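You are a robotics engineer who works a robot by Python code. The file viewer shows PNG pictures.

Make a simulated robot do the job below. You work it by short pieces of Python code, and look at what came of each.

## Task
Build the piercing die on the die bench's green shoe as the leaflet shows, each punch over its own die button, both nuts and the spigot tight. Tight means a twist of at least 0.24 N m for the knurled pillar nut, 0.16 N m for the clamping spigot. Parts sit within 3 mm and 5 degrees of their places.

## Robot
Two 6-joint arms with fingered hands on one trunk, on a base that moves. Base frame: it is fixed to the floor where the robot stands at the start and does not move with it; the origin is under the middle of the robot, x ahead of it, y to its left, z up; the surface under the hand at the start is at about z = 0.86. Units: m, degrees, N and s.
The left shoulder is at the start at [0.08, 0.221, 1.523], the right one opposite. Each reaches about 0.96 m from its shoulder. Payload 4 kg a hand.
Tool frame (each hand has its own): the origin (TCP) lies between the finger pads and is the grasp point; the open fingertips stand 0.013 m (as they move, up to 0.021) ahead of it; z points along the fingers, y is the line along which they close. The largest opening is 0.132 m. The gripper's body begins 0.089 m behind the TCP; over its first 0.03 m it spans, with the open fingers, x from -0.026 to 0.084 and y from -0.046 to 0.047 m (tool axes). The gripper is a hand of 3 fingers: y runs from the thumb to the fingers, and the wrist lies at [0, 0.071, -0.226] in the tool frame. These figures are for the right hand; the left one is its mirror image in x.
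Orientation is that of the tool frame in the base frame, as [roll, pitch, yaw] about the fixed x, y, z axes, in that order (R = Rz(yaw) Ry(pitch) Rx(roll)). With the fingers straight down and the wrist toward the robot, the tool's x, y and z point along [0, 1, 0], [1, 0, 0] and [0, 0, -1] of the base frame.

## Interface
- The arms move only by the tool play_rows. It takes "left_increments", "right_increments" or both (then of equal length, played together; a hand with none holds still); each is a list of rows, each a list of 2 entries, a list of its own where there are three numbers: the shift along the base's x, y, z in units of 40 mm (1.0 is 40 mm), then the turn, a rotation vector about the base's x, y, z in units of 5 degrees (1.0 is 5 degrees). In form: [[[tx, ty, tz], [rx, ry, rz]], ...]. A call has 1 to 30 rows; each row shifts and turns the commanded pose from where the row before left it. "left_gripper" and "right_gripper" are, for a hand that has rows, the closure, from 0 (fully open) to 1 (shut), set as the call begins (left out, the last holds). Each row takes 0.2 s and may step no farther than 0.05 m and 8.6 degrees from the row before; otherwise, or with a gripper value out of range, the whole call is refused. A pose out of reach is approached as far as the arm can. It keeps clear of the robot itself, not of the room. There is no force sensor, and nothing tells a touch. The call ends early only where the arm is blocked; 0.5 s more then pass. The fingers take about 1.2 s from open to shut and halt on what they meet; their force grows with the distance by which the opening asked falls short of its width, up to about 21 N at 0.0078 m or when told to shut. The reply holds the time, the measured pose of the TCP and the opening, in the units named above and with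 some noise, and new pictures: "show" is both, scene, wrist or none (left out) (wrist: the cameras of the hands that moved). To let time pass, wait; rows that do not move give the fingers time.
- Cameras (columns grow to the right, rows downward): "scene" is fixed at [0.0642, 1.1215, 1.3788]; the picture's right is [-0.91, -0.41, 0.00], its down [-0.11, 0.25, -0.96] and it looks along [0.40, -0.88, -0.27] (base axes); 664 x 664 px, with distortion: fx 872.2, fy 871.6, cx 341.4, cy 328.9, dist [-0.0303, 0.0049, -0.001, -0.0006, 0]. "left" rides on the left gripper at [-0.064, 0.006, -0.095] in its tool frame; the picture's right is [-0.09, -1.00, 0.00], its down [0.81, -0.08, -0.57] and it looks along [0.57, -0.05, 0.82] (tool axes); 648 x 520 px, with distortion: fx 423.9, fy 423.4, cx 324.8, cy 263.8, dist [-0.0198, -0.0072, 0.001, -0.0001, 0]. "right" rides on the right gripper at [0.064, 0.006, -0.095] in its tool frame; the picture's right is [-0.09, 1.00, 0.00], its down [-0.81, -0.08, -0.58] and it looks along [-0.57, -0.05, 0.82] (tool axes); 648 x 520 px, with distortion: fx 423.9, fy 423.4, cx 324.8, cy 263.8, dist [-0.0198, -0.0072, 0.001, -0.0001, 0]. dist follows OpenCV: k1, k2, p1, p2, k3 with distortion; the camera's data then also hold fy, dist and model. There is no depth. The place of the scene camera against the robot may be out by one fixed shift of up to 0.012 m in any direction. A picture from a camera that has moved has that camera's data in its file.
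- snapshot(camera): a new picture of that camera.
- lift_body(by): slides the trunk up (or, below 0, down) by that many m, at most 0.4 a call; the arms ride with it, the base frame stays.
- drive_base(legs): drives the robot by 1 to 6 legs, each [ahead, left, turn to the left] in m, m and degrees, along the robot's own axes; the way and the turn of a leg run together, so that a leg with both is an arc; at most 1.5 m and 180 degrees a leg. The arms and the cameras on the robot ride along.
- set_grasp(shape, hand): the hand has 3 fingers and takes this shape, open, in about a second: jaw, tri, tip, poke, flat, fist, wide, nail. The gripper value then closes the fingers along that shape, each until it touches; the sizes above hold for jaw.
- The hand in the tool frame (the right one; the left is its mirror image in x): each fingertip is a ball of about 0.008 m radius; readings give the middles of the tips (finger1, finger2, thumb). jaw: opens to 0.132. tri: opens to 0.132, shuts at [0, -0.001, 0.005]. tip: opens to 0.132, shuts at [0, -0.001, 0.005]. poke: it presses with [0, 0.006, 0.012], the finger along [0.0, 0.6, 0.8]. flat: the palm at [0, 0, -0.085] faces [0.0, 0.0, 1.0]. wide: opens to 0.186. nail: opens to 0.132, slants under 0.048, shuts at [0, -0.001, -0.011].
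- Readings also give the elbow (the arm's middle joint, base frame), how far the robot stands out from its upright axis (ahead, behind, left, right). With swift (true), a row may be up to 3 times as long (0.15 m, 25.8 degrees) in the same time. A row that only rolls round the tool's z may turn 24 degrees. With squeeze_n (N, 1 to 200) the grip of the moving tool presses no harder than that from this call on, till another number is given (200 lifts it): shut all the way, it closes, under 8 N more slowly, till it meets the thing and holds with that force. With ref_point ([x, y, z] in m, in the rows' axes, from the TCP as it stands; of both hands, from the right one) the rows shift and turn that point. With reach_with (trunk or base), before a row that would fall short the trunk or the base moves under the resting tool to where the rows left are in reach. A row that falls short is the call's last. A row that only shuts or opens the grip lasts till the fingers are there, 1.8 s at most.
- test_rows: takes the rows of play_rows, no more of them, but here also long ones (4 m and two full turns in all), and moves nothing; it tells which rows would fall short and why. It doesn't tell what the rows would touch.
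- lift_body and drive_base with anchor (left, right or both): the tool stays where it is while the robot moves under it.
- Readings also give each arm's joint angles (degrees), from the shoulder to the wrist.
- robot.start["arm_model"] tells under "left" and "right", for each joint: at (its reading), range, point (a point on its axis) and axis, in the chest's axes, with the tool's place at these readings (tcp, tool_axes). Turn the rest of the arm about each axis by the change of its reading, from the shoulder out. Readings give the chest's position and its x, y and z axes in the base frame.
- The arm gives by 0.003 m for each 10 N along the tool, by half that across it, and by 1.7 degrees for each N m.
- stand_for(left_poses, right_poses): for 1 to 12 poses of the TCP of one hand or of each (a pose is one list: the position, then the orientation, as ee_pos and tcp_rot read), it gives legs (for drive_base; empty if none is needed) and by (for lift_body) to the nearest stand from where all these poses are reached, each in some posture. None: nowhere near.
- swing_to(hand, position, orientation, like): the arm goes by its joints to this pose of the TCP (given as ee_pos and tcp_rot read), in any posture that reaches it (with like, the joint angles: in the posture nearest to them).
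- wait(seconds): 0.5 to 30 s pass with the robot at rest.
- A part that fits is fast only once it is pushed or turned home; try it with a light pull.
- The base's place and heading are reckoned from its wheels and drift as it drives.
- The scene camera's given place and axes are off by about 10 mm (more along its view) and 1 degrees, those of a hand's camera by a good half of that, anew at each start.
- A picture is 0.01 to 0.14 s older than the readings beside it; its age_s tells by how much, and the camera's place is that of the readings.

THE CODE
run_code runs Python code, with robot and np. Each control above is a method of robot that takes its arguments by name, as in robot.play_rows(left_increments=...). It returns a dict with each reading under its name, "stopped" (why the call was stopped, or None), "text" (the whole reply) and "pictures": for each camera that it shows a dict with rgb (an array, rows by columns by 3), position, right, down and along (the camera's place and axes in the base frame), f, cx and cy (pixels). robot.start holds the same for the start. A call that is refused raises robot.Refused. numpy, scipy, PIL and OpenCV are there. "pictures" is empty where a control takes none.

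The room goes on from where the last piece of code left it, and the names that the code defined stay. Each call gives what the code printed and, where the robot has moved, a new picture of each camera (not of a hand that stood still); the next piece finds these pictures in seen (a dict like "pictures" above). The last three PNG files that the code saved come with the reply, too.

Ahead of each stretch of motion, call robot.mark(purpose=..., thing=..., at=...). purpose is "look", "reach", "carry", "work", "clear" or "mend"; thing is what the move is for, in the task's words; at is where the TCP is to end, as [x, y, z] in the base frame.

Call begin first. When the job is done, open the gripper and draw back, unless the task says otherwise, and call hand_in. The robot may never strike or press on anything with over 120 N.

Request:
begin()

```text
The code runs in /workdir/runs/start0.
time: 0.0
left_ee_pos: [0.7288, 0.2201, 0.9867]
left_tcp_rot: [151.4, 0.0, 90.0]
left_grip_width: 0.1322
left_shape: jaw
left_fingertips: [[-0.0117, 0.0732, 0.0052], [0.0119, 0.074, 0.0047], [-0.0006, -0.0758, 0.0038]]
left_joint angles: [0.0, 36.7, 0.0, 55.9, 0.0, -103.7, 0.0]
left_elbow: [0.3335, 0.2234, 1.2463]
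right_ee_pos: [0.6623, -0.162, 0.9849]
right_tcp_rot: [180.0, 0.0, 89.9]
right_grip_width: 0.1317
right_shape: jaw
right_fingertips: [[0.0114, 0.0735, 0.0053], [-0.0118, 0.0739, 0.0047], [0.0004, -0.075, 0.0039]]
right_joint angles: [-5.2, 61.1, 0.0, 7.4, 3.5, -108.2, 5.1]
right_elbow: [0.4261, -0.1899, 1.3764]
trunk travel left (down, up): [-0.775, 0.065]
robot x, y, heading: [-0.0008, -0.0015, 0.1]
stands out: [0.807, 0.29, 0.293, 0.298]
chest position: [0.0062, -0.001, 1.5224]
chest axes: [[1.0, 0.0, -0.0039], [0.0, 1.0, -0.0002], [0.0039, 0.0002, 1.0]]
at 0 s; pictures: scene, right, left
```

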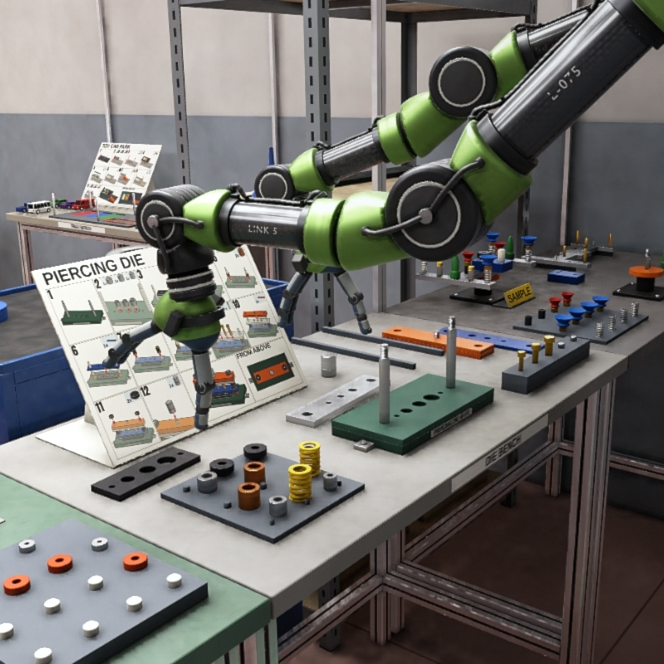

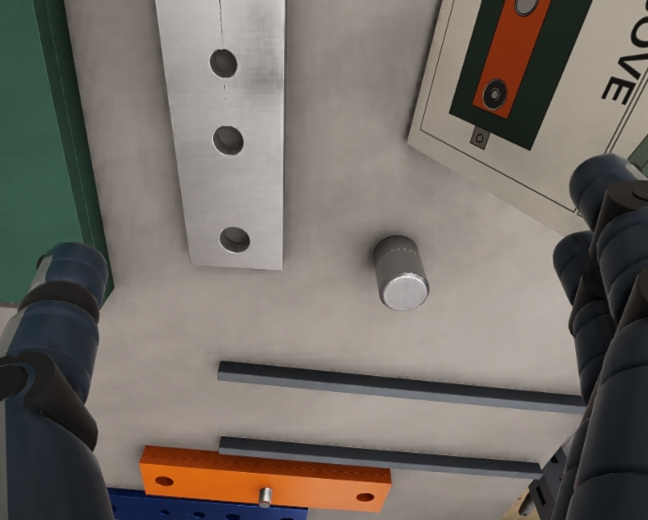

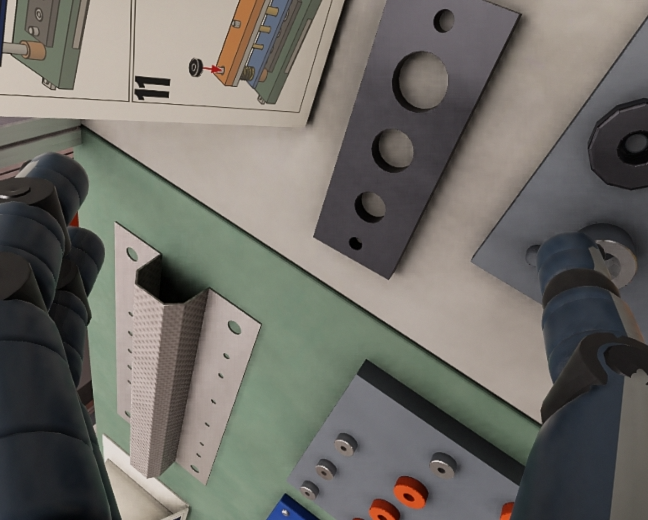

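```python
import numpy as np, cv2, json
from PIL import Image
print(robot.start.keys())
for k,v in robot.start.items():
    if k not in('pictures','text'): print(k, v)
for c,p in robot.start['pictures'].items():
    print(c,{k:(v if k!='rgb' else v.shape) for k,v in p.items()})
p=robot.start['pictures']['scene']['rgb']
Image.fromarray(p[230:480,20:320]).resize((1200,1000),Image.LANCZOS).save('a.png')
Image.fromarray(p[290:560,80:400]).resize((1280,1080),Image.LANCZOS).save('b.png')
Image.fromarray(p[220:480,300:664]).resize((1456,1040),Image.LANCZOS).save('c.png')
```

```text
dict_keys(['stopped', 'text', 'time', 'left_ee_pos', 'left_tcp_rot', 'left_grip_width', 'left_shape', 'left_fingertips', 'left_joint angles', 'left_elbow', 'right_ee_pos', 'right_tcp_rot', 'right_grip_width', 'right_shape', 'right_fingertips', 'right_joint angles', 'right_elbow', 'trunk travel left (down, up)', 'robot x, y, heading', 'stands out', 'chest position', 'chest axes', 'pictures', 'arm_model'])
stopped None
time 0.0
left_ee_pos [0.7288, 0.2201, 0.9867]
left_tcp_rot [151.4, 0.0, 90.0]
left_grip_width 0.1322
left_shape jaw
left_fingertips [[-0.0117, 0.0732, 0.0052], [0.0119, 0.074, 0.0047], [-0.0006, -0.0758, 0.0038]]
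left_joint angles [0.0, 36.7, 0.0, 55.9, 0.0, -103.7, 0.0]
left_elbow [0.3335, 0.2234, 1.2463]
right_ee_pos [0.6623, -0.162, 0.9849]
right_tcp_rot [180.0, 0.0, 89.9]
right_grip_width 0.1317
right_shape jaw
right_fingertips [[0.0114, 0.0735, 0.0053], [-0.0118, 0.0739, 0.0047], [0.0004, -0.075, 0.0039]]
right_joint angles [-5.2, 61.1, 0.0, 7.4, 3.5, -108.2, 5.1]
right_elbow [0.4261, -0.1899, 1.3764]
trunk travel left (down, up) [-0.775, 0.065]
robot x, y, heading [-0.0008, -0.0015, 0.1]
stands out [0.807, 0.29, 0.293, 0.298]
chest position [0.0062, -0.001, 1.5224]
chest axes [[1.0, 0.0, -0.0039], [0.0, 1.0, -0.0002], [0.0039, 0.0002, 1.0]]
arm_model {'left': {'at': [0.0, 36.67, 0.0, 55.88, 0.0, -103.73, -0.01], 'range': [[-107.0, 107.0], [-66.0, 124.0], [0.0, 0.0], [2.0, 147.0], [-164.0, 164.0], [-115.0, 115.0], [-172.0, 172.0]], 'point': [[0.0736, 0.2206, 0.1041], [0.074, 0.2206, 0.0005], [0.1416, 0.2206, -0.0895], [0.3295, 0.2206, -0.2766], [0.4406, 0.2206, -0.3093], [0.6729, 0.2206, -0.298], [0.6596, 0.2206, -0.3667]], 'axis': [[-0.0039, -0.0002, 1.0], [0.0, -1.0, -0.0002], [0.0, 0.0, 0.0], [0.0, -1.0, -0.0002], [-0.9988, 0.0001, -0.0484], [0.0, -1.0, -0.0002], [0.1901, -0.0002, 0.9818]], 'slides': [False, False, False, False, False, False, False], 'tcp': [0.7206, 0.2206, -0.5296], 'tool_axes': [[0.0002, 1.0, 0.0002], [0.8743, -0.0003, 0.4854], [0.4854, 0.0001, -0.8743]]}, 'right': {'at': [-5.17, 61.14, 0.0, 7.36, 3.48, -108.18, 5.06], 'range': [[-107.0, 107.0], [-66.0, 124.0], [0.0, 0.0], [2.0, 147.0], [-164.0, 164.0], [-115.0, 115.0], [-172.0, 172.0]], 'point': [[0.0736, -0.2211, 0.104], [0.074, -0.2211, 0.0004], [0.1724, -0.2122, -0.0535], [0.4199, -0.1898, -0.146], [0.5078, -0.1819, -0.2211], [0.7236, -0.1623, -0.3055], [0.679, -0.1623, -0.3594]], 'axis': [[0.0039,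 0.0002, -1.0], [0.0902, -0.9959, 0.0002], [0.0, 0.0, 0.0], [0.0902, -0.9959, 0.0002], [0.9281, 0.084, -0.3628], [0.0681, -0.9961, -0.0563], [-0.6374, 0.0, -0.7705]], 'slides': [False, False, False, False, False, False, False], 'tcp': [0.6545, -0.1623, -0.5316], 'tool_axes': [[-0.0001, 1.0, 0.0001], [1.0, 0.0001, 0.007], [0.007, 0.0001, -1.0]]}}
scene {'position': array([0.0642, 1.1215, 1.3788]), 'right': array([-0.9111, -0.4121,  0.    ]), 'down': array([-0.1132,  0.2503, -0.9615]), 'along': array([ 0.3963, -0.8761, -0.2748]), 'f': 872.2, 'cx': 341.4, 'cy': 328.9, 'fy': 871.6, 'dist': array([-0.0303,  0.0049, -0.001 , -0.0006,  0.    ]), 'model': 'radial', 'age_s': 0.11, 'rgb': (664, 664, 3)}
right {'position': array([ 0.6678, -0.0979,  1.0803]), 'right': array([ 0.9957, -0.0922, -0.0016]), 'down': array([-0.0744, -0.814 ,  0.5761]), 'along': array([-0.0544, -0.5735, -0.8174]), 'f': 423.9, 'cx': 324.8, 'cy': 263.8, 'fy': 423.4, 'dist': array([-0.0198, -0.0072,  0.001 , -0.0001,  0.    ]), 'model': 'radial', 'age_s': 0.095, 'rgb': (520, 648, 3)}
left {'position': array([0.6879, 0.1586, 1.0731]), 'right': array([-0.8745, -0.092 , -0.4763]), 'down': array([-0.3413,  0.8146,  0.4692]), 'along': array([ 0.3448,  0.5728, -0.7437]), 'f': 423.9, 'cx': 324.8, 'cy': 263.8, 'fy': 423.4, 'dist': array([-0.0198, -0.0072,  0.001 , -0.0001,  0.    ]), 'model': 'radial', 'age_s': 0.125, 'rgb': (520, 648, 3)}
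at 0 s; pictures: a.png, b.png, c.png
```

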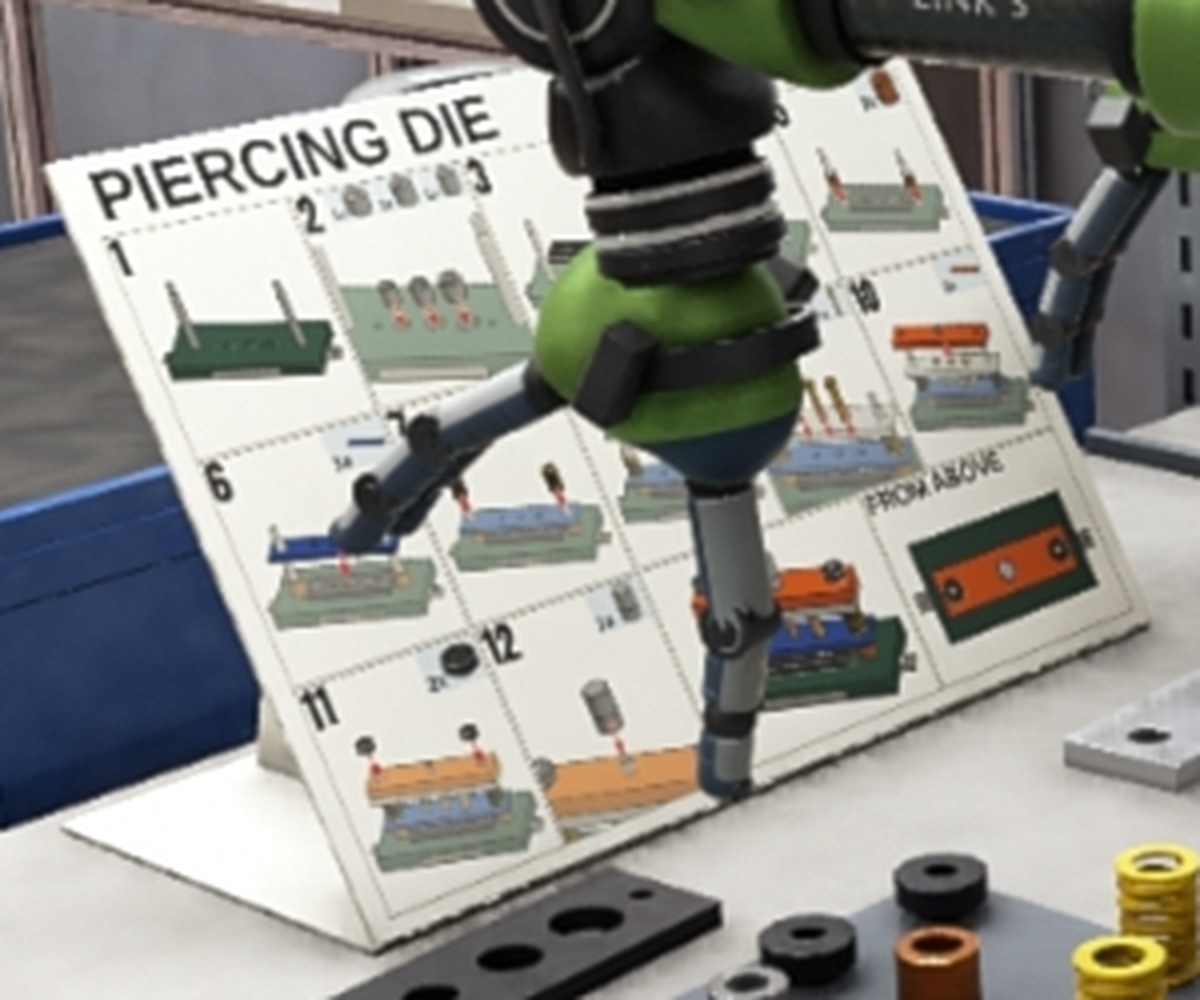

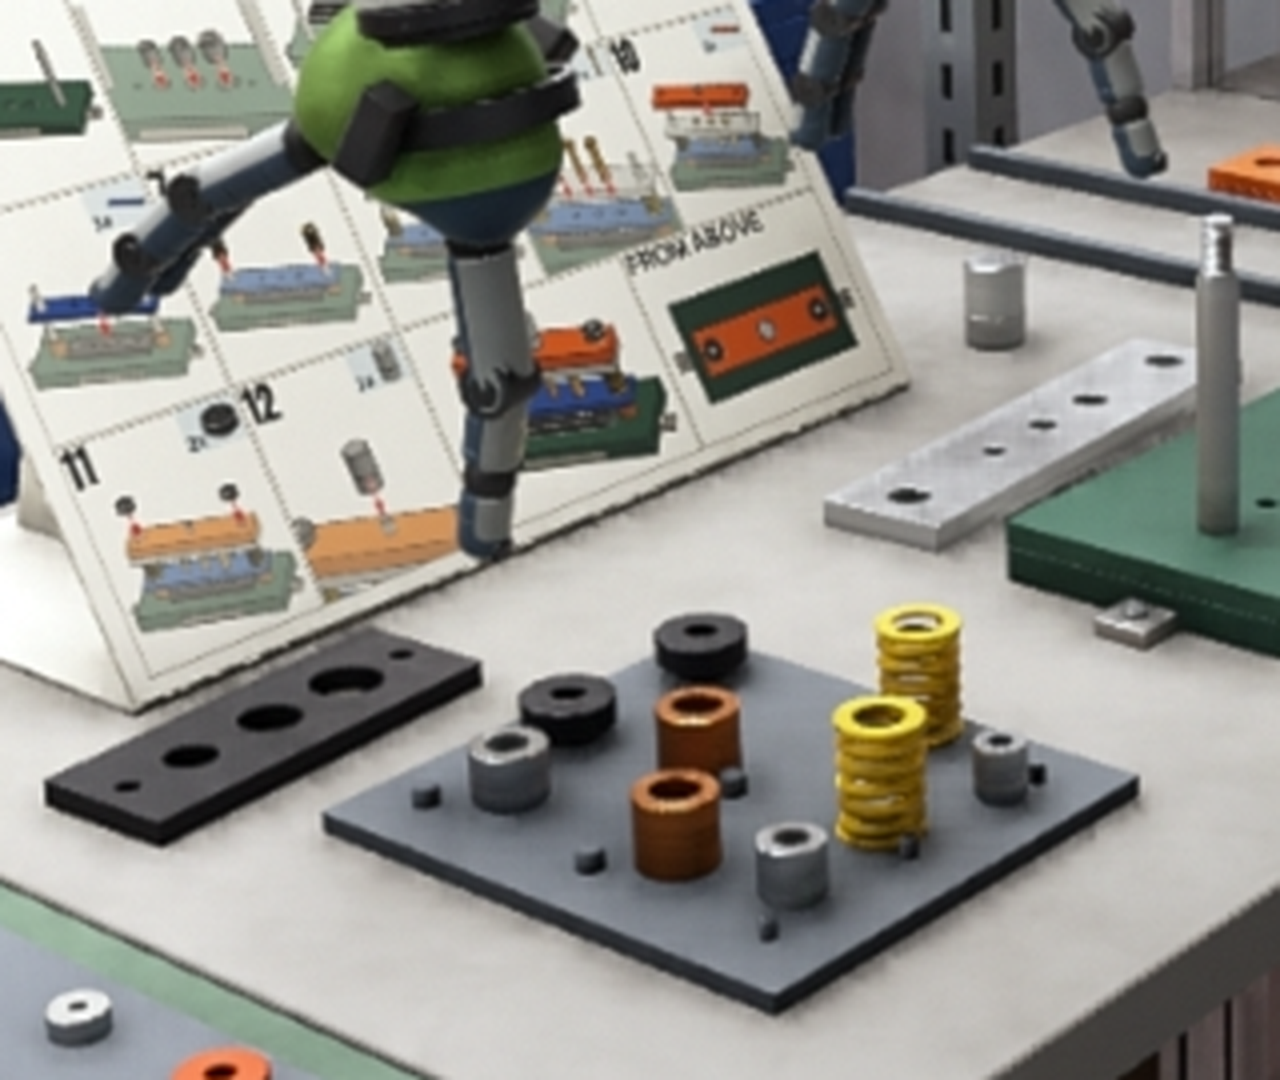

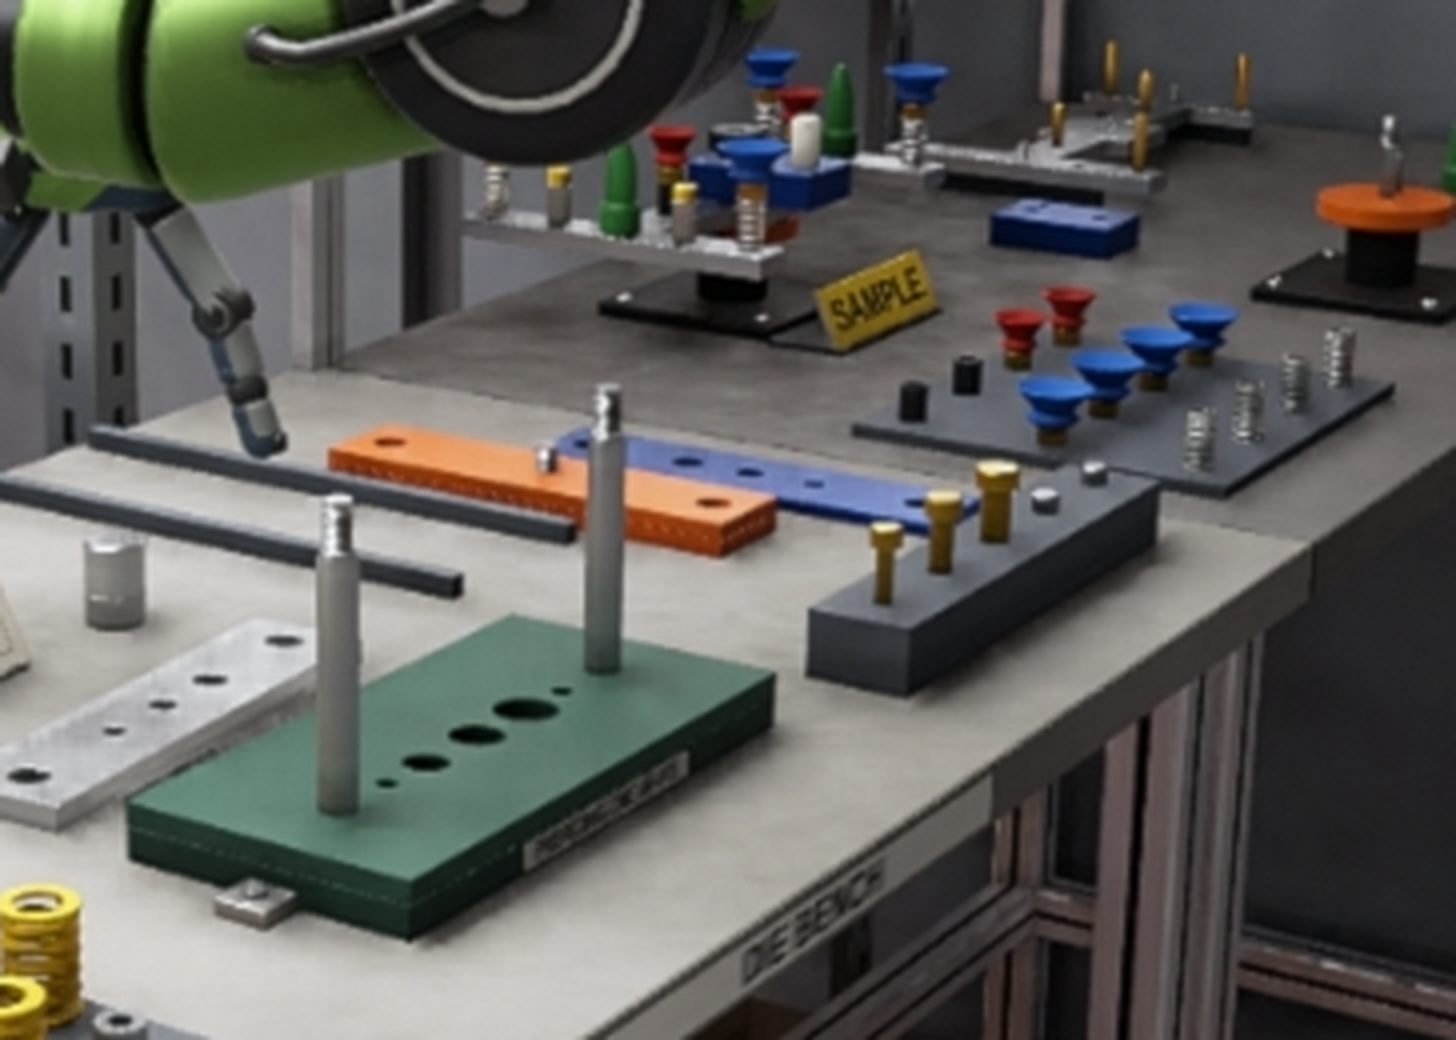

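```python
from scipy.spatial.transform import Rotation as Rot
def KD(p): return np.array([[p['f'],0,p['cx']],[0,p.get('fy',p['f']),p['cy']],[0,0,1.]]),np.array(p['dist'],float)
def camR(p):
    M=np.array([p['right'],p['down'],p['along']],float).T
    U,_,Vt=np.linalg.svd(M); return U@Vt
def ray(p,uv):
    K,D=KD(p)
    n=cv2.undistortPoints(np.array(uv,float).reshape(-1,1,2),K,D).reshape(-1,2)
    d=np.c_[n,np.ones(len(n))]@camR(p).T
    return d/np.linalg.norm(d,axis=1,keepdims=True)
def onz(p,uv,z):
    d=ray(p,uv); o=np.array(p['position'])
    t=(z-o[2])/d[:,2]
    return (o+d*t[:,None]).squeeze()
def proj(p,X):
    K,D=KD(p); X=np.array(X,float).reshape(-1,3)
    Xc=(X-np.array(p['position']))@camR(p)
    return cv2.projectPoints(Xc,np.zeros(3),np.zeros(3),K,D)[0].reshape(-1,2).squeeze()
def tri(obs):
    A=np.zeros((3,3));b=np.zeros(3)
    for p,uv in obs:
        d=ray(p,uv)[0];o=np.array(p['position']);M=np.eye(3)-np.outer(d,d);A+=M;b+=M@o
    X=np.linalg.solve(A,b)
    return X,[np.round(proj(p,X)-np.array(uv),1) for p,uv in obs]
def crop(img,x0,y0,x1,y1,s,name,grid=True):
    im=cv2.resize(np.ascontiguousarray(img[y0:y1,x0:x1]),None,fx=s,fy=s,interpolation=cv2.INTER_CUBIC)
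    if grid:
        st=10 if s>=5 else 20
        for x in range((x0//st+1)*st,x1,st):
            X=int((x-x0+.5)*s); cv2.line(im,(X,0),(X,8),(255,0,0),1)
            if x%(2*st)==0: cv2.putText(im,str(x),(X-14,22),0,0.45,(255,0,0),1)
        for y in range((y0//st+1)*st,y1,st):
            Y=int((y-y0+.5)*s); cv2.line(im,(0,Y),(8,Y),(255,0,0),1)
            if y%(2*st)==0: cv2.putText(im,str(y),(10,Y+5),0,0.45,(255,0,0),1)
    Image.fromarray(im).save(name)
np.set_printoptions(precision=4,suppress=True,linewidth=150)
S0=robot.start['pictures']
r=robot.snapshot(camera='scene'); print(r['text']); print(r.keys())
sc=S0['scene']
pts={'pillarL base':(384.5,423),'pillarR base':(450.5,387.5),'shoe NL':(403,441),'shoe FL':(332,421),'shoe NR':(493.5,388),'shoe FR':(428,374)}
for k,v in pts.items(): print(k,onz(sc,v,0.885))
pts={'blackplate':(145,478),'alu':(335,403),'spigot':(328.7,375),'orange':(437,346),'blue':(490,340),'tray':(262,492),'punchblock':(545,375),'leafL':(114,467),'leafR':(307,387)}
for k,v in pts.items(): print(k,onz(sc,v,0.86))
print('spigot',tri([(sc,(328.7,355.5)),(S0['right'],(405,292))]))
print('alu hole',tri([(sc,(371,380)),(S0['right'],(235,239.5))]))
print('alu hole',tri([(sc,(352.3,390)),(S0['right'],(228,140))]))
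print('leafR',tri([(sc,(307.5,386.5)),(S0['right'],(408,143))]))
print('black hole',tri([(sc,(166.5,460)),(S0['left'],(420,82))]))
print('black hole',tri([(sc,(111.5,486.5)),(S0['left'],(355.5,243))]))
```

```text
taken
dict_keys(['stopped', 'text', 'taken', 'pictures'])
pillarL base [ 0.5063 -0.0123  0.885 ]
pillarR base [ 0.4636 -0.2034  0.885 ]
shoe NL [0.4573 0.0399 0.885 ]
shoe FL [0.5812 0.0128 0.885 ]
shoe NR [ 0.3974 -0.2304  0.885 ]
shoe FR [ 0.5205 -0.254   0.885 ]
blackplate [0.7514 0.2483 0.86  ]
alu [ 0.6365 -0.1179  0.86  ]
spigot [ 0.7072 -0.2437  0.86  ]
orange [ 0.5838 -0.4975  0.86  ]
blue [ 0.4969 -0.5832  0.86  ]
tray [0.5865 0.2189 0.86  ]
punchblock [ 0.3462 -0.4061  0.86  ]
leafL [0.8121 0.2376 0.86  ]
leafR [ 0.7143 -0.1693  0.86  ]
spigot (array([ 0.7018, -0.244 ,  0.8995]), [array([ 2.7, -0.8]), array([ 7.5, -5.6])])
alu hole (array([ 0.6086, -0.2167,  0.8756]), [array([ 2.1, -1.3]), array([ 5.2, -5.6])])
alu hole (array([ 0.6181, -0.1602,  0.8741]), [array([ 3. , -1.2]), array([ 8.2, -7.5])])
leafR (array([ 0.7097, -0.1756,  0.8598]), [array([ 3.4, -0.1]), array([10.3, -6. ])])
black hole (array([0.7479, 0.199 , 0.8662]), [array([1.6, 0.4]), array([-4.9,  1.7])])
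black hole (array([0.7671, 0.2966, 0.8648]), [array([1.2, 0.6]), array([-2.7,  0.7])])
at 0 s; pictures: none, as the robot has not moved
```

```python
AM=robot.start['arm_model']
def fk(hand,q,chest_p=None,chest_R=None,pts=False):
    m=AM[hand]; T=np.eye(4); P=[]
    for i in range(7):
        a=np.array(m['axis'][i]); p=np.array(m['point'][i])
        P.append(T[:3,:3]@p+T[:3,3])
        if np.linalg.norm(a)<.5: continue
        R=Rot.from_rotvec(a/np.linalg.norm(a)*np.radians(q[i]-m['at'][i])).as_matrix()
        Ti=np.eye(4);Ti[:3,:3]=R;Ti[:3,3]=p-R@p
        T=T@Ti
    pos=T[:3,:3]@np.array(m['tcp'])+T[:3,3]; R=T[:3,:3]@np.array(m['tool_axes']).T
    cp=np.array(CH[0] if chest_p is None else chest_p); cR=np.array(CH[1] if chest_R is None else chest_R)
    if pts: return cp+cR@pos,cR@R,[cp+cR@x for x in P]
    return cp+cR@pos,cR@R
CH=[np.array(robot.start['chest position']),np.array(robot.start['chest axes']).T]
def E2R(e): return Rot.from_euler('xyz',e,degrees=True).as_matrix()
def R2E(R): return Rot.from_matrix(R).as_euler('xyz',degrees=True)
for h in('left','right'):
    p,R=fk(h,robot.start[h+'_joint angles']);print(p,R2E(R),robot.start[h+'_ee_pos'])
from scipy.optimize import least_squares
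IDX=[0,1,3,4,5,6]
def ik(hand,pos,R,q0,dz=0,dxy=(0,0)):
    rg=np.array(AM[hand]['range'])[IDX]
    cp=CH[0]+np.array([dxy[0],dxy[1],dz])
    def f(x):
        q=np.zeros(7);q[IDX]=x;p,Rr=fk(hand,q,cp)
        return np.r_[(p-pos)*5,Rot.from_matrix(Rr@R.T).as_rotvec()]
    x0=np.clip(np.array(q0)[IDX],rg[:,0]+.01,rg[:,1]-.01)
    s=least_squares(f,x0,bounds=(rg[:,0],rg[:,1]),x_scale=50)
    q=np.zeros(7);q[IDX]=s.x
    return q,np.linalg.norm(s.fun)
for hand,pos in(('left',[.506,-.012,.92]),('left',[.58,.22,.89]),('left',[.464,-.203,.92]),('right',[.464,-.203,.98]),('right',[.506,-.012,.98])):
    print(hand,pos)
    for sgn in(1,-1):
        q=np.array(robot.start[hand+'_joint angles'])
        for yaw in range(90,90+sgn*241,sgn*20):
            q,e=ik(hand,np.array(pos),E2R([180,0,yaw]),q)
            print('  ',yaw,np.round(q),round(e,3))
ps=[robot.snapshot(camera='left')['pictures']['left'] for i in range(5)]
for p in ps: print(p['position'],p['along'],p['right'],p['age_s'])
print(np.std(np.array([p['rgb'] for p in ps],float),axis=0).mean())
```

```text
[0.7252 0.2195 0.9904] [151.105   -0.0028  89.9979] [0.7288, 0.2201, 0.9867]
[ 0.6584 -0.1631  0.9881] [179.844    0.0142  89.9988] [0.6623, -0.162, 0.9849]
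left [0.506, -0.012, 0.92]
   90 [ -25.   32.    0.   48.   18. -115.   29.] 0.128
   110 [ -23.   25.    0.   62.   29. -115.   49.] 0.016
   130 [ -21.   22.    0.   68.   36. -107.   67.] 0.0
   150 [-20.  17.   0.  74.  40. -97.  83.] 0.0
   170 [-20.  13.   0.  80.  39. -86. 100.] 0.0
   190 [-21.  10.   0.  84.  35. -74. 118.] 0.0
   210 [-24.   7.   0.  88.  25. -63. 138.] 0.0
   230 [-27.   5.   0.  90.  10. -56. 164.] 0.0
   250 [-24.   4.   0.  90.  10. -53. 172.] 0.214
   270 [-18.   1.   0.  90.  17. -47. 172.] 0.507
   290 [-13.  -3.   0.  89.  29. -35. 172.] 0.779
   310 [-12.  -9.   0.  83.  48. -10. 172.] 1.009
   330 [-37.  17.   0.  75. 140.  96.  94.] 0.0
   90 [ -25.   32.    0.   48.   18. -115.   29.] 0.128
   70 [ -27.   42.    0.   29.    5. -115.    8.] 0.148
   50 [ -30.   42.    0.   30.   -7. -115.  -11.] 0.148
   30 [ -32.   30.    0.   52.  -20. -115.  -33.] 0.117
   10 [ -35.   25.    0.   63.  -30. -115.  -52.] 0.0
   -10 [ -36.   21.    0.   69.  -37. -106.  -69.] 0.0
   -30 [-37.  17.   0.  75. -40. -96. -86.] 0.0
   -50 [ -37.   13.    0.   80.  -39.  -84. -102.] 0.0
   -70 [ -35.    9.    0.   85.  -34.  -72. -120.] 0.0
   -90 [ -33.    6.    0.   88.  -23.  -62. -142.] 0.0
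   -110 [ -30.    5.    0.   90.   -8.  -56. -168.] 0.0
   -130 [ -34.    4.    0.   90.  -10.  -53. -172.] 0.257
   -150 [ -40.    1.    0.   90.  -19.  -46. -172.] 0.548
left [0.58, 0.22, 0.89]
   90 [   0.   36.    0.   39.   -0. -115.   -0.] 0.001
   110 [   2.   35.    0.   41.   12. -114.   19.] 0.0
   130 [   5.   32.    0.   46.   23. -111.   37.] 0.0
   150 [   7.   28.    0.   53.   32. -105.   55.] 0.0
   170 [  8.  23.   0.  61.  38. -96.  72.] 0.0
   190 [  8.  18.   0.  67.  40. -86.  89.] 0.0
   210 [  8.  14.   0.  73.  38. -74. 106.] 0.0
   230 [  6.  11.   0.  78.  31. -62. 126.] 0.0
   250 [  3.   8.   0.  81.  18. -53. 150.] 0.0
   270 [  2.   7.   0.  82.   7. -49. 172.] 0.077
   290 [  8.   6.   0.  82.  14. -45. 172.] 0.369
   310 [ 13.   3.   0.  80.  25. -36. 172.] 0.646
   330 [ 15.  -2.   0.  75.  41. -17. 172.] 0.888
   90 [   0.   36.    0.   39.   -0. -115.   -0.] 0.001
   70 [  -2.   35.    0.   41.  -12. -114.  -19.] 0.0
   50 [  -5.   32.    0.   47.  -23. -111.  -37.] 0.0
   30 [  -6.   28.    0.   53.  -32. -105.  -55.] 0.0
   10 [ -8.  23.   0.  61. -38. -96. -72.] 0.0
   -10 [ -8.  18.   0.  67. -40. -86. -89.] 0.0
   -30 [  -7.   14.    0.   73.  -38.  -74. -106.] 0.0
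   -50 [  -6.   11.    0.   78.  -31.  -62. -126.] 0.0
   -70 [  -3.    8.    0.   81.  -18.  -53. -151.] 0.0
   -90 [  -2.    7.    0.   82.   -7.  -49. -172.] 0.079
   -110 [  -8.    6.    0.   82.  -14.  -45. -172.] 0.371
   -130 [ -13.    3.    0.   80.  -25.  -36. -172.] 0.647
   -150 [ -15.   -2.    0.   75.  -41.  -17. -172.] 0.889
left [0.464, -0.203, 0.92]
   90 [-43.  53.   0.  12.  26. -95.  38.] 0.017
   110 [-41.  57.   0.   2.  35. -84.  50.] 0.029
   130 [-40.  57.   0.   2.  41. -76.  64.] 0.097
   150 [-40.  56.   0.   2.  46. -66.  78.] 0.171
   170 [-41.  56.   0.   2.  46. -55.  95.] 0.245
   190 [-43.  56.   0.   2.  39. -44. 117.] 0.308
   210 [-46.  56.   0.   2.  19. -34. 152.] 0.348
   230 [-45.  55.   0.   2.  11. -31. 172.] 0.386
   250 [-41.  54.   0.   2.  22. -27. 172.] 0.541
   270 [-38.  50.   0.   2.  35. -19. 172.] 0.737
   290 [-55.  56.   0.   2. 134.  64.  98.] 0.188
   310 [-55.  56.   0.   2. 137.  74. 113.] 0.113
   330 [-54.  57.   0.   2. 144.  82. 127.] 0.043
   90 [-43.  53.   0.  12.  26. -95.  38.] 0.017
   70 [ -45.   53.    0.   12.   16. -100.   23.] 0.056
   50 [ -47.   53.    0.   12.    5. -102.    6.] 0.075
   30 [ -49.   53.    0.   12.   -7. -102.  -10.] 0.072
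   10 [-51.  53.   0.  12. -18. -99. -26.] 0.049
   -10 [-53.  53.   0.  12. -28. -94. -42.] 0.006
   -30 [-54.  57.   0.   2. -36. -82. -53.] 0.043
   -50 [-55.  56.   0.   2. -43. -74. -67.] 0.113
   -70 [-55.  56.   0.   2. -46. -64. -82.] 0.188
   -90 [-54.  56.   0.   2. -45. -53. -99.] 0.26
   -110 [ -52.   56.    0.    2.  -36.  -41. -124.] 0.32
   -130 [ -49.   56.    0.    2.  -13.  -33. -162.] 0.352
   -150 [ -52.   55.    0.    2.  -13.  -30. -172.] 0.413
right [0.464, -0.203, 0.98]
   90 [  -2.   54.    0.    2.    2. -115.    3.] 0.549
   110 [  -5.   54.    0.    2.  -10. -115.  -15.] 0.551
   130 [  -8.   55.    0.    2.  -21. -115.  -31.] 0.568
   150 [ -11.   54.    0.    2.  -30. -112.  -46.] 0.611
   170 [ -14.   54.    0.    2.  -37. -105.  -60.] 0.672
   190 [-15.  53.   0.   2. -42. -97. -75.] 0.743
   210 [-16.  53.   0.   2. -44. -88. -91.] 0.822
   230 [ -15.   53.    0.    2.  -41.  -78. -110.] 0.9
   250 [ -11.   54.    0.    2.  -29.  -67. -136.] 0.964
   270 [  -5.   55.    0.    2.   -6.  -61. -172.] 0.995
   290 [ -11.   54.    0.    2.  -13.  -59. -172.] 1.043
   310 [ -17.   52.    0.    2.  -21.  -57. -172.] 1.151
   330 [ -23.   50.    0.    2.  -31.  -53. -172.] 1.296
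   90 [  -2.   54.    0.    2.    2. -115.    3.] 0.549
   70 [   0.   54.    0.    2.   13. -115.   20.] 0.554
   50 [   4.   55.    0.    2.   24. -115.   35.] 0.578
   30 [   6.   54.    0.    2.   32. -110.   50.] 0.627
   10 [   9.   54.    0.    2.   39. -103.   65.] 0.691
   -10 [ 10.  53.   0.   2.  43. -95.  79.] 0.765
   -30 [ 10.  53.   0.   2.  44. -85.  96.] 0.845
   -50 [  8.  54.   0.   2.  39. -75. 116.] 0.92
   -70 [  4.  54.   0.   2.  23. -64. 146.] 0.977
   -90 [  1.  55.   0.   2.   8. -60. 172.] 1.002
   -110 [  7.  54.   0.   2.  15. -59. 172.] 1.069
   -130 [ 13.  52.   0.   2.  24. -56. 172.] 1.189
   -150 [ 19.  48.   0.   2.  34. -52. 172.] 1.341
right [0.506, -0.012, 0.98]
   90 [ -23.   59.    0.    2.   15. -112.   22.] 0.302
   110 [ -25.   59.    0.    2.    4. -114.    5.] 0.285
   130 [ -28.   59.    0.    2.   -8. -113.  -12.] 0.289
   150 [ -31.   59.    0.    2.  -19. -110.  -28.] 0.314
   170 [ -33.   59.    0.    2.  -29. -105.  -44.] 0.358
   190 [-35.  58.   0.   2. -36. -99. -59.] 0.418
   210 [-36.  58.   0.   2. -41. -91. -74.] 0.491
   230 [-36.  58.   0.   2. -43. -81. -90.] 0.569
   250 [ -35.   58.    0.    2.  -40.  -71. -108.] 0.646
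   270 [ -33.   58.    0.    2.  -30.  -60. -133.] 0.709
   290 [ -28.   59.    0.    2.   -8.  -53. -168.] 0.743
   310 [ -32.   58.    0.    2.  -12.  -52. -172.] 0.791
   330 [ -37.   56.    0.    2.  -21.  -49. -172.] 0.921
   90 [ -23.   59.    0.    2.   15. -112.   22.] 0.302
   70 [ -20.   59.    0.    2.   25. -108.   38.] 0.339
   50 [ -18.   58.    0.    2.   34. -101.   53.] 0.394
   30 [-17.  58.   0.   2.  40. -94.  68.] 0.462
   10 [-16.  58.   0.   2.  43. -85.  83.] 0.539
   -10 [-17.  58.   0.   2.  42. -75. 101.] 0.618
   -30 [-19.  58.   0.   2.  35. -64. 123.] 0.688
   -50 [-23.  58.   0.   2.  18. -55. 154.] 0.734
   -70 [-23.  58.   0.   2.   9. -52. 172.] 0.762
   -90 [-18.  57.   0.   2.  18. -50. 172.] 0.865
   -110 [-13.  55.   0.   2.  27. -47. 172.] 1.027
   -130 [ -8.  51.   0.   2.  40. -40. 172.] 1.212
   -150 [ -6.  44.   0.   2.  59. -26. 172.] 1.387
[0.6879 0.1586 1.0731] [ 0.3448  0.5728 -0.7437] [-0.8745 -0.092  -0.4763] 0.125
[0.6879 0.1586 1.0731] [ 0.3448  0.5728 -0.7437] [-0.8745 -0.092  -0.4763] 0.125
[0.6879 0.1586 1.0731] [ 0.3448  0.5728 -0.7437] [-0.8745 -0.092  -0.4763] 0.125
[0.6879 0.1586 1.0731] [ 0.3448  0.5728 -0.7437] [-0.8745 -0.092  -0.4763] 0.125
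[0.6879 0.1586 1.0731] [ 0.3448  0.5728 -0.7437] [-0.8745 -0.092  -0.4763] 0.125
7.713886765540908
at 0 s; pictures: none, as the robot has not moved
```

```python
def ikm(hand,pos,R,dz=0,dxy=(0,0)):
    best=None
    for q0 in([0,20,0,60,30,-90,90],[0,20,0,60,-30,-90,-90],[0,30,0,40,0,-100,0],[0,10,0,80,10,-60,160],[0,10,0,80,-10,-60,-160]):
        q,e=ik(hand,np.array(pos),R,q0,dz,dxy)
        if best is None or e<best[1]-1e-4: best=(q,e)
        if e<1e-4: break
    return best
yaws=list(range(-120,241,30))
print(yaws)
for dz in(0.06,0,-0.1):
    print('dz',dz)
    for hand,pos in(('left',[.506,-.012,.90]),('left',[.506,-.012,1.05]),('left',[.464,-.203,.90]),('left',[.464,-.203,1.05]),('left',[.755,.25,.865]),('right',[.485,-.108,.9]),('right',[.485,-.108,1.03]),('right',[.506,-.012,1.0]),('right',[.35,-.41,.91]),('right',[.5,-.58,.865]),('right',[.7,-.244,.89])):
        print(hand,pos,''.join('#' if ikm(hand,pos,E2R([180,0,y]),dz)[1]<1e-3 else '.' for y in yaws))
print(onz(sc,[(273,600),(627,356),(0,474),(375,313)],0.86))
BL=onz(sc,(114,467),.86);BR=onz(sc,(307,387),.86);u=(BL-BR)/np.linalg.norm(BL-BR);n=np.cross(u,[0,0,1])
print(n,np.linalg.norm(BL-BR))
d=ray(sc,(32,271))[0];o=sc['position'];t=(BL-o)@u/(d@u);TL=o+t*d;print(TL,np.linalg.norm(TL-BL))
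```

```text
[-120, -90, -60, -30, 0, 30, 60, 90, 120, 150, 180, 210, 240]
dz 0.06
left [0.506, -0.012, 0.9] .###########.
left [0.506, -0.012, 1.05] .###.....###.
left [0.464, -0.203, 0.9] ##.......####
left [0.464, -0.203, 1.05] ####....#####
left [0.755, 0.25, 0.865] .............
right [0.485, -0.108, 0.9] #######..####
right [0.485, -0.108, 1.03] ######.....##
right [0.506, -0.012, 1.0] ##.###....###
right [0.35, -0.41, 0.91] #####...#####
right [0.5, -0.58, 0.865] ##........###
right [0.7, -0.244, 0.89] .............
dz 0
left [0.506, -0.012, 0.9] .####...####.
left [0.506, -0.012, 1.05] .###.....###.
left [0.464, -0.203, 0.9] ####....#####
left [0.464, -0.203, 1.05] ####....#####
left [0.755, 0.25, 0.865] .............
right [0.485, -0.108, 0.9] ######....###
right [0.485, -0.108, 1.03] #####......##
right [0.506, -0.012, 1.0] ##.###.....##
right [0.35, -0.41, 0.91] .###.....###.
right [0.5, -0.58, 0.865] ####.....####
right [0.7, -0.244, 0.89] #.##.......##
dz -0.1
left [0.506, -0.012, 0.9] .###.....###.
left [0.506, -0.012, 1.05] .##.......##.
left [0.464, -0.203, 0.9] ####....#####
left [0.464, -0.203, 1.05] ###......####
left [0.755, 0.25, 0.865] #.##........#
right [0.485, -0.108, 0.9] #####......##
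right [0.485, -0.108, 1.03] ####........#
right [0.506, -0.012, 1.0] ##.##.......#
right [0.35, -0.41, 0.91] .##......###.
right [0.5, -0.58, 0.865] #####...#####
right [0.7, -0.244, 0.89] #.###.....###
[[ 0.4545  0.4308  0.86  ]
 [ 0.2228 -0.5865  0.86  ]
 [ 0.94    0.3216  0.86  ]
 [ 0.7968 -0.6868  0.86  ]]
[ 0.9723 -0.2336  0.    ] 0.4184725839805644
[0.9618 0.2016 1.1189] 0.301238225652927
at 0 s; pictures: none, as the robot has not moved
```

```python
mL=AM['left']; SH=np.array(mL['point'][1]); EL=np.array(mL['point'][3]); W0=np.array(mL['point'][5]); R0=np.array(mL['tool_axes']).T
R0=Rot.from_matrix(R0).as_matrix()
wt=R0.T@(W0-np.array(mL['tcp'])); a7=R0.T@np.array(mL['axis'][6]); print(wt,a7)
L1=np.linalg.norm(EL-SH);L2=np.linalg.norm(W0-EL)
ang=lambda v:np.degrees(np.arctan2(v[2],v[0]))
A1=ang(EL-SH);A2=ang(W0-EL);AF=ang(-np.array(mL['axis'][4]))
def Rz(d): c,s=np.cos(np.radians(d)),np.sin(np.radians(d)); return np.array([[c,-s,0],[s,c,0],[0,0,1]])
def Ry(d): c,s=np.cos(np.radians(d)),np.sin(np.radians(d)); return np.array([[c,0,s],[0,1,0],[-s,0,c]])
def Rx(d): c,s=np.cos(np.radians(d)),np.sin(np.radians(d)); return np.array([[1,0,0],[0,c,-s],[0,s,c]])
AH=ang(-np.array(mL['axis'][6]))
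Rh0=Ry(-AH).T@R0   # tool in hand frame (x = hand axis)
def aik(hand,pos,R,base=(0,0,0),dz=0):
    Rb=Rz(base[2]); p=Rb.T@(np.array(pos,float)-[base[0],base[1],0])-np.array([0.008,0,1.5224+dz]); R=Rb.T@R
    if hand=='right':
        M=np.diag([1,-1,1.]);p=M@p;R=M@R@np.diag([-1,1,1.])
    W=p+R@wt-SH; q1=np.degrees(np.arctan2(W[1],W[0])); r=np.hypot(W[0],W[1]); D=np.hypot(r,W[2])
    if D>L1+L2-1e-6: return None
    b=np.degrees(np.arccos(np.clip((D*D-L1*L1-L2*L2)/(2*L1*L2),-1,1)))
    a1=np.degrees(np.arctan2(W[2],r))-np.degrees(np.arctan2(L2*np.sin(np.radians(b)),L1+L2*np.cos(np.radians(b))))
    q2=mL['at'][1]+a1-A1; q4=mL['at'][3]+b-(A2-A1); af=a1+b+(AF-A2)
    Q=(Rz(q1)@Ry(-af)).T@R@Rh0.T
    e=Rot.from_matrix(Q).as_euler('XYX',degrees=True)
    return np.array([q1,q2,0,q4,-e[0],-e[1],-e[2]])
def margin(q):
    if q is None: return -99
    rg=np.array(mL['range'])[IDX];x=q[IDX]
    return min((x-rg[:,0]).min(),(rg[:,1]-x).min())
print(aik('left',robot.start['left_ee_pos'],E2R(robot.start['left_tcp_rot'])),aik('right',robot.start['right_ee_pos'],E2R(robot.start['right_tcp_rot'])))
print(aik('left',[.506,-.012,.92],E2R([180,0,-50])))
BA=-12.8
def B(n,u,z): return Rz(BA)@np.array([n,u,z])
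def RB(y): return E2R([180,0,y+BA])
def best(hand,poses,base):
    out=(-99,0)
    for dz in np.arange(-.36,.061,.02):
        qs=[aik(hand,p,R,base,dz) for p,R in poses]; m=min(margin(q) for q in qs)
        if m>out[0]: out=(round(m),round(dz,2),[round(q[6]) for q in qs])
    return out
for n in(-.1,-.05,0,.02):
  for u in(0,-.1,-.2,-.3):
    b=B(n,u,0);base=(b[0],b[1],BA)
    print(n,u,'blueR90',best('right',[(B(.497,0,z),RB(90)) for z in(1.02,.91)],base),'blkpickL',best('left',[(B(.683,.412,z),RB(272)) for z in(.866,.92)],base),'blkplaceL',best('left',[(B(.497,0,z),RB(270)) for z in(.89,1.02)],base))
```

```text
[ 0.      0.0707 -0.2256] [ 0.0001  0.6428 -0.7661]
[  -0.0438   37.2054    0.       53.985     0.0237 -102.8114    0.0575] None
[ -36.9386   12.4343    0.       80.399   -39.0193  -84.0337 -102.0133]
-0.1 0 blueR90 (-20, np.float64(-0.04), [30, 22]) blkpickL (11, np.float64(-0.14), [157, 161]) blkplaceL (22, np.float64(0.06), [-138, -150])
-0.1 -0.1 blueR90 (-20, np.float64(-0.12), [42, 31]) blkpickL (18, np.float64(-0.24), [149, 154]) blkplaceL (9, np.float64(0.06), [-156, -163])
-0.1 -0.2 blueR90 (-99, 0) blkpickL (-99, 0) blkplaceL (-5, np.float64(0.06), [-176, -177])
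-0.1 -0.3 blueR90 (-99, 0) blkpickL (-99, 0) blkplaceL (3, np.float64(0.06), [164, 169])
-0.05 0 blueR90 (-14, np.float64(0.04), [29, 20]) blkpickL (13, np.float64(-0.06), [153, 159]) blkplaceL (24, np.float64(0.06), [-137, -148])
-0.05 -0.1 blueR90 (-16, np.float64(-0.04), [43, 32]) blkpickL (21, np.float64(-0.14), [146, 151]) blkplaceL (11, np.float64(0.06), [-154, -161])
-0.05 -0.2 blueR90 (-17, np.float64(-0.16), [54, 42]) blkpickL (25, np.float64(-0.28), [142, 146]) blkplaceL (-5, np.float64(0.06), [-175, -177])
-0.05 -0.3 blueR90 (-99, 0) blkpickL (-99, 0) blkplaceL (4, np.float64(0.06), [163, 168])
0 0 blueR90 (-15, np.float64(0.06), [33, 25]) blkpickL (17, np.float64(0.0), [149, 155]) blkplaceL (27, np.float64(0.06), [-134, -145])
0 -0.1 blueR90 (-12, np.float64(0.02), [44, 33]) blkpickL (26, np.float64(-0.06), [139, 146]) blkplaceL (13, np.float64(0.06), [-152, -159])
0 -0.2 blueR90 (-14, np.float64(-0.08), [56, 43]) blkpickL (30, np.float64(-0.18), [138, 142]) blkplaceL (-4, np.float64(0.04), [-175, -176])
0 -0.3 blueR90 (-14, np.float64(-0.28), [65, 55]) blkpickL (-99, 0) blkplaceL (6, np.float64(0.06), [161, 166])
0.02 0 blueR90 (-16, np.float64(0.06), [34, 26]) blkpickL (18, np.float64(0.02), [147, 154]) blkplaceL (28, np.float64(0.06), [-133, -144])
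0.02 -0.1 blueR90 (-8, np.float64(0.06), [42, 29]) blkpickL (27, np.float64(-0.04), [138, 145]) blkplaceL (14, np.float64(0.06), [-151, -158])
0.02 -0.2 blueR90 (-11, np.float64(-0.04), [55, 41]) blkpickL (32, np.float64(-0.14), [134, 140]) blkplaceL (-4, np.float64(0.06), [-175, -176])
0.02 -0.3 blueR90 (-13, np.float64(-0.22), [66, 54]) blkpickL (30, np.float64(-0.36), [136, 139]) blkplaceL (7, np.float64(0.06), [160, 165])
at 0 s; pictures: none, as the robot has not moved
```

```python
for i in range(3):
    p=robot.snapshot(camera='left')['pictures']['left'];print(p['position'],p['along'],p['right'],p['age_s'])
for i in range(4):
    r=robot.wait(seconds=0.5)
    print(r['time'],r['left_ee_pos'],r['left_tcp_rot'],r['right_ee_pos'],r['right_tcp_rot'],r['robot x, y, heading'],r['left_joint angles'],r['chest position'])
    p=robot.snapshot(camera='left')['pictures']['left'];print('   ',p['position'],p['along'],p['right'],p['age_s'])
    p=robot.snapshot(camera='right')['pictures']['right'];print('   ',p['position'],p['along'],p['right'],p['age_s'])
def avg(cam,n=8):
    ps=[robot.snapshot(camera=cam)['pictures'][cam] for i in range(n)]
    p=dict(ps[-1]); p['rgb']=np.clip(np.mean([q['rgb'] for q in ps],axis=0)+.5,0,255).astype(np.uint8)
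    for k in('position','right','down','along'): p[k]=np.mean([q[k] for q in ps],axis=0)
    return p
import time;t=time.time()
V={}
V['L0']=avg('left');V['R0']=avg('right');V['S0']=avg('scene');print(time.time()-t)
crop(V['L0']['rgb'],0,0,648,520,2,'a.png');crop(V['R0']['rgb'],0,0,648,520,2,'b.png');crop(V['S0']['rgb'],360,300,610,420,6,'c.png')
```

```text
[0.6879 0.1586 1.0731] [ 0.3448  0.5728 -0.7437] [-0.8745 -0.092  -0.4763] 0.125
[0.6879 0.1586 1.0731] [ 0.3448  0.5728 -0.7437] [-0.8745 -0.092  -0.4763] 0.125
[0.6879 0.1586 1.0731] [ 0.3448  0.5728 -0.7437] [-0.8745 -0.092  -0.4763] 0.125
0.5 [0.7293, 0.2198, 0.9866] [151.4, 0.0, 90.0] [0.6626, -0.1624, 0.9844] [-179.9, 0.0, 89.9] [-0.0008, -0.0015, 0.1] [0.0, 36.8, 0.0, 55.6, 0.0, -103.7, 0.0] [0.0062, -0.0011, 1.5224]
    [0.6884 0.1584 1.073 ] [ 0.3443  0.5727 -0.744 ] [-0.8748 -0.092  -0.4757] 0.103
    [ 0.6682 -0.0982  1.0799] [-0.0546 -0.5736 -0.8173] [ 0.9957 -0.0922 -0.0019] 0.107
1.0 [0.7284, 0.2204, 0.9864] [151.5, 0.1, 89.9] [0.6623, -0.1616, 0.985] [-179.9, 0.0, 89.9] [-0.0008, -0.0015, 0.1] [0.0, 36.6, 0.0, 56.0, 0.0, -103.9, 0.0] [0.0062, -0.0009, 1.522]
    [0.6876 0.1589 1.0728] [ 0.3439  0.5726 -0.7442] [-0.875  -0.0921 -0.4752] 0.114
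    [ 0.6679 -0.0975  1.0804] [-0.0556 -0.5738 -0.8171] [ 0.9957 -0.0921 -0.0031] 0.118
1.5 [0.7284, 0.2203, 0.9864] [151.5, 0.1, 89.9] [0.6623, -0.1617, 0.985] [-179.9, 0.0, 89.9] [-0.0008, -0.0015, 0.1] [0.0, 36.6, 0.0, 56.0, 0.0, -103.9, 0.0] [0.0062, -0.001, 1.522]
    [0.6875 0.1588 1.0728] [ 0.344   0.5726 -0.7442] [-0.875  -0.092  -0.4753] 0.126
    [ 0.6679 -0.0975  1.0804] [-0.0554 -0.5737 -0.8171] [ 0.9957 -0.0922 -0.003 ] 0.096
2.0 [0.7284, 0.2203, 0.9864] [151.5, 0.1, 89.9] [0.6623, -0.1617, 0.9849] [-179.9, 0.0, 89.9] [-0.0008, -0.0015, 0.1] [0.0, 36.6, 0.0, 56.0, 0.0, -103.9, 0.0] [0.0062, -0.0011, 1.522]
    [0.6876 0.1588 1.0728] [ 0.344   0.5726 -0.7442] [-0.875  -0.092  -0.4753] 0.104
    [ 0.6679 -0.0976  1.0803] [-0.0555 -0.5737 -0.8171] [ 0.9957 -0.0922 -0.003 ] 0.108
11.848259687423706
at 2 s; pictures: scene, a.png, b.png, c.png
```

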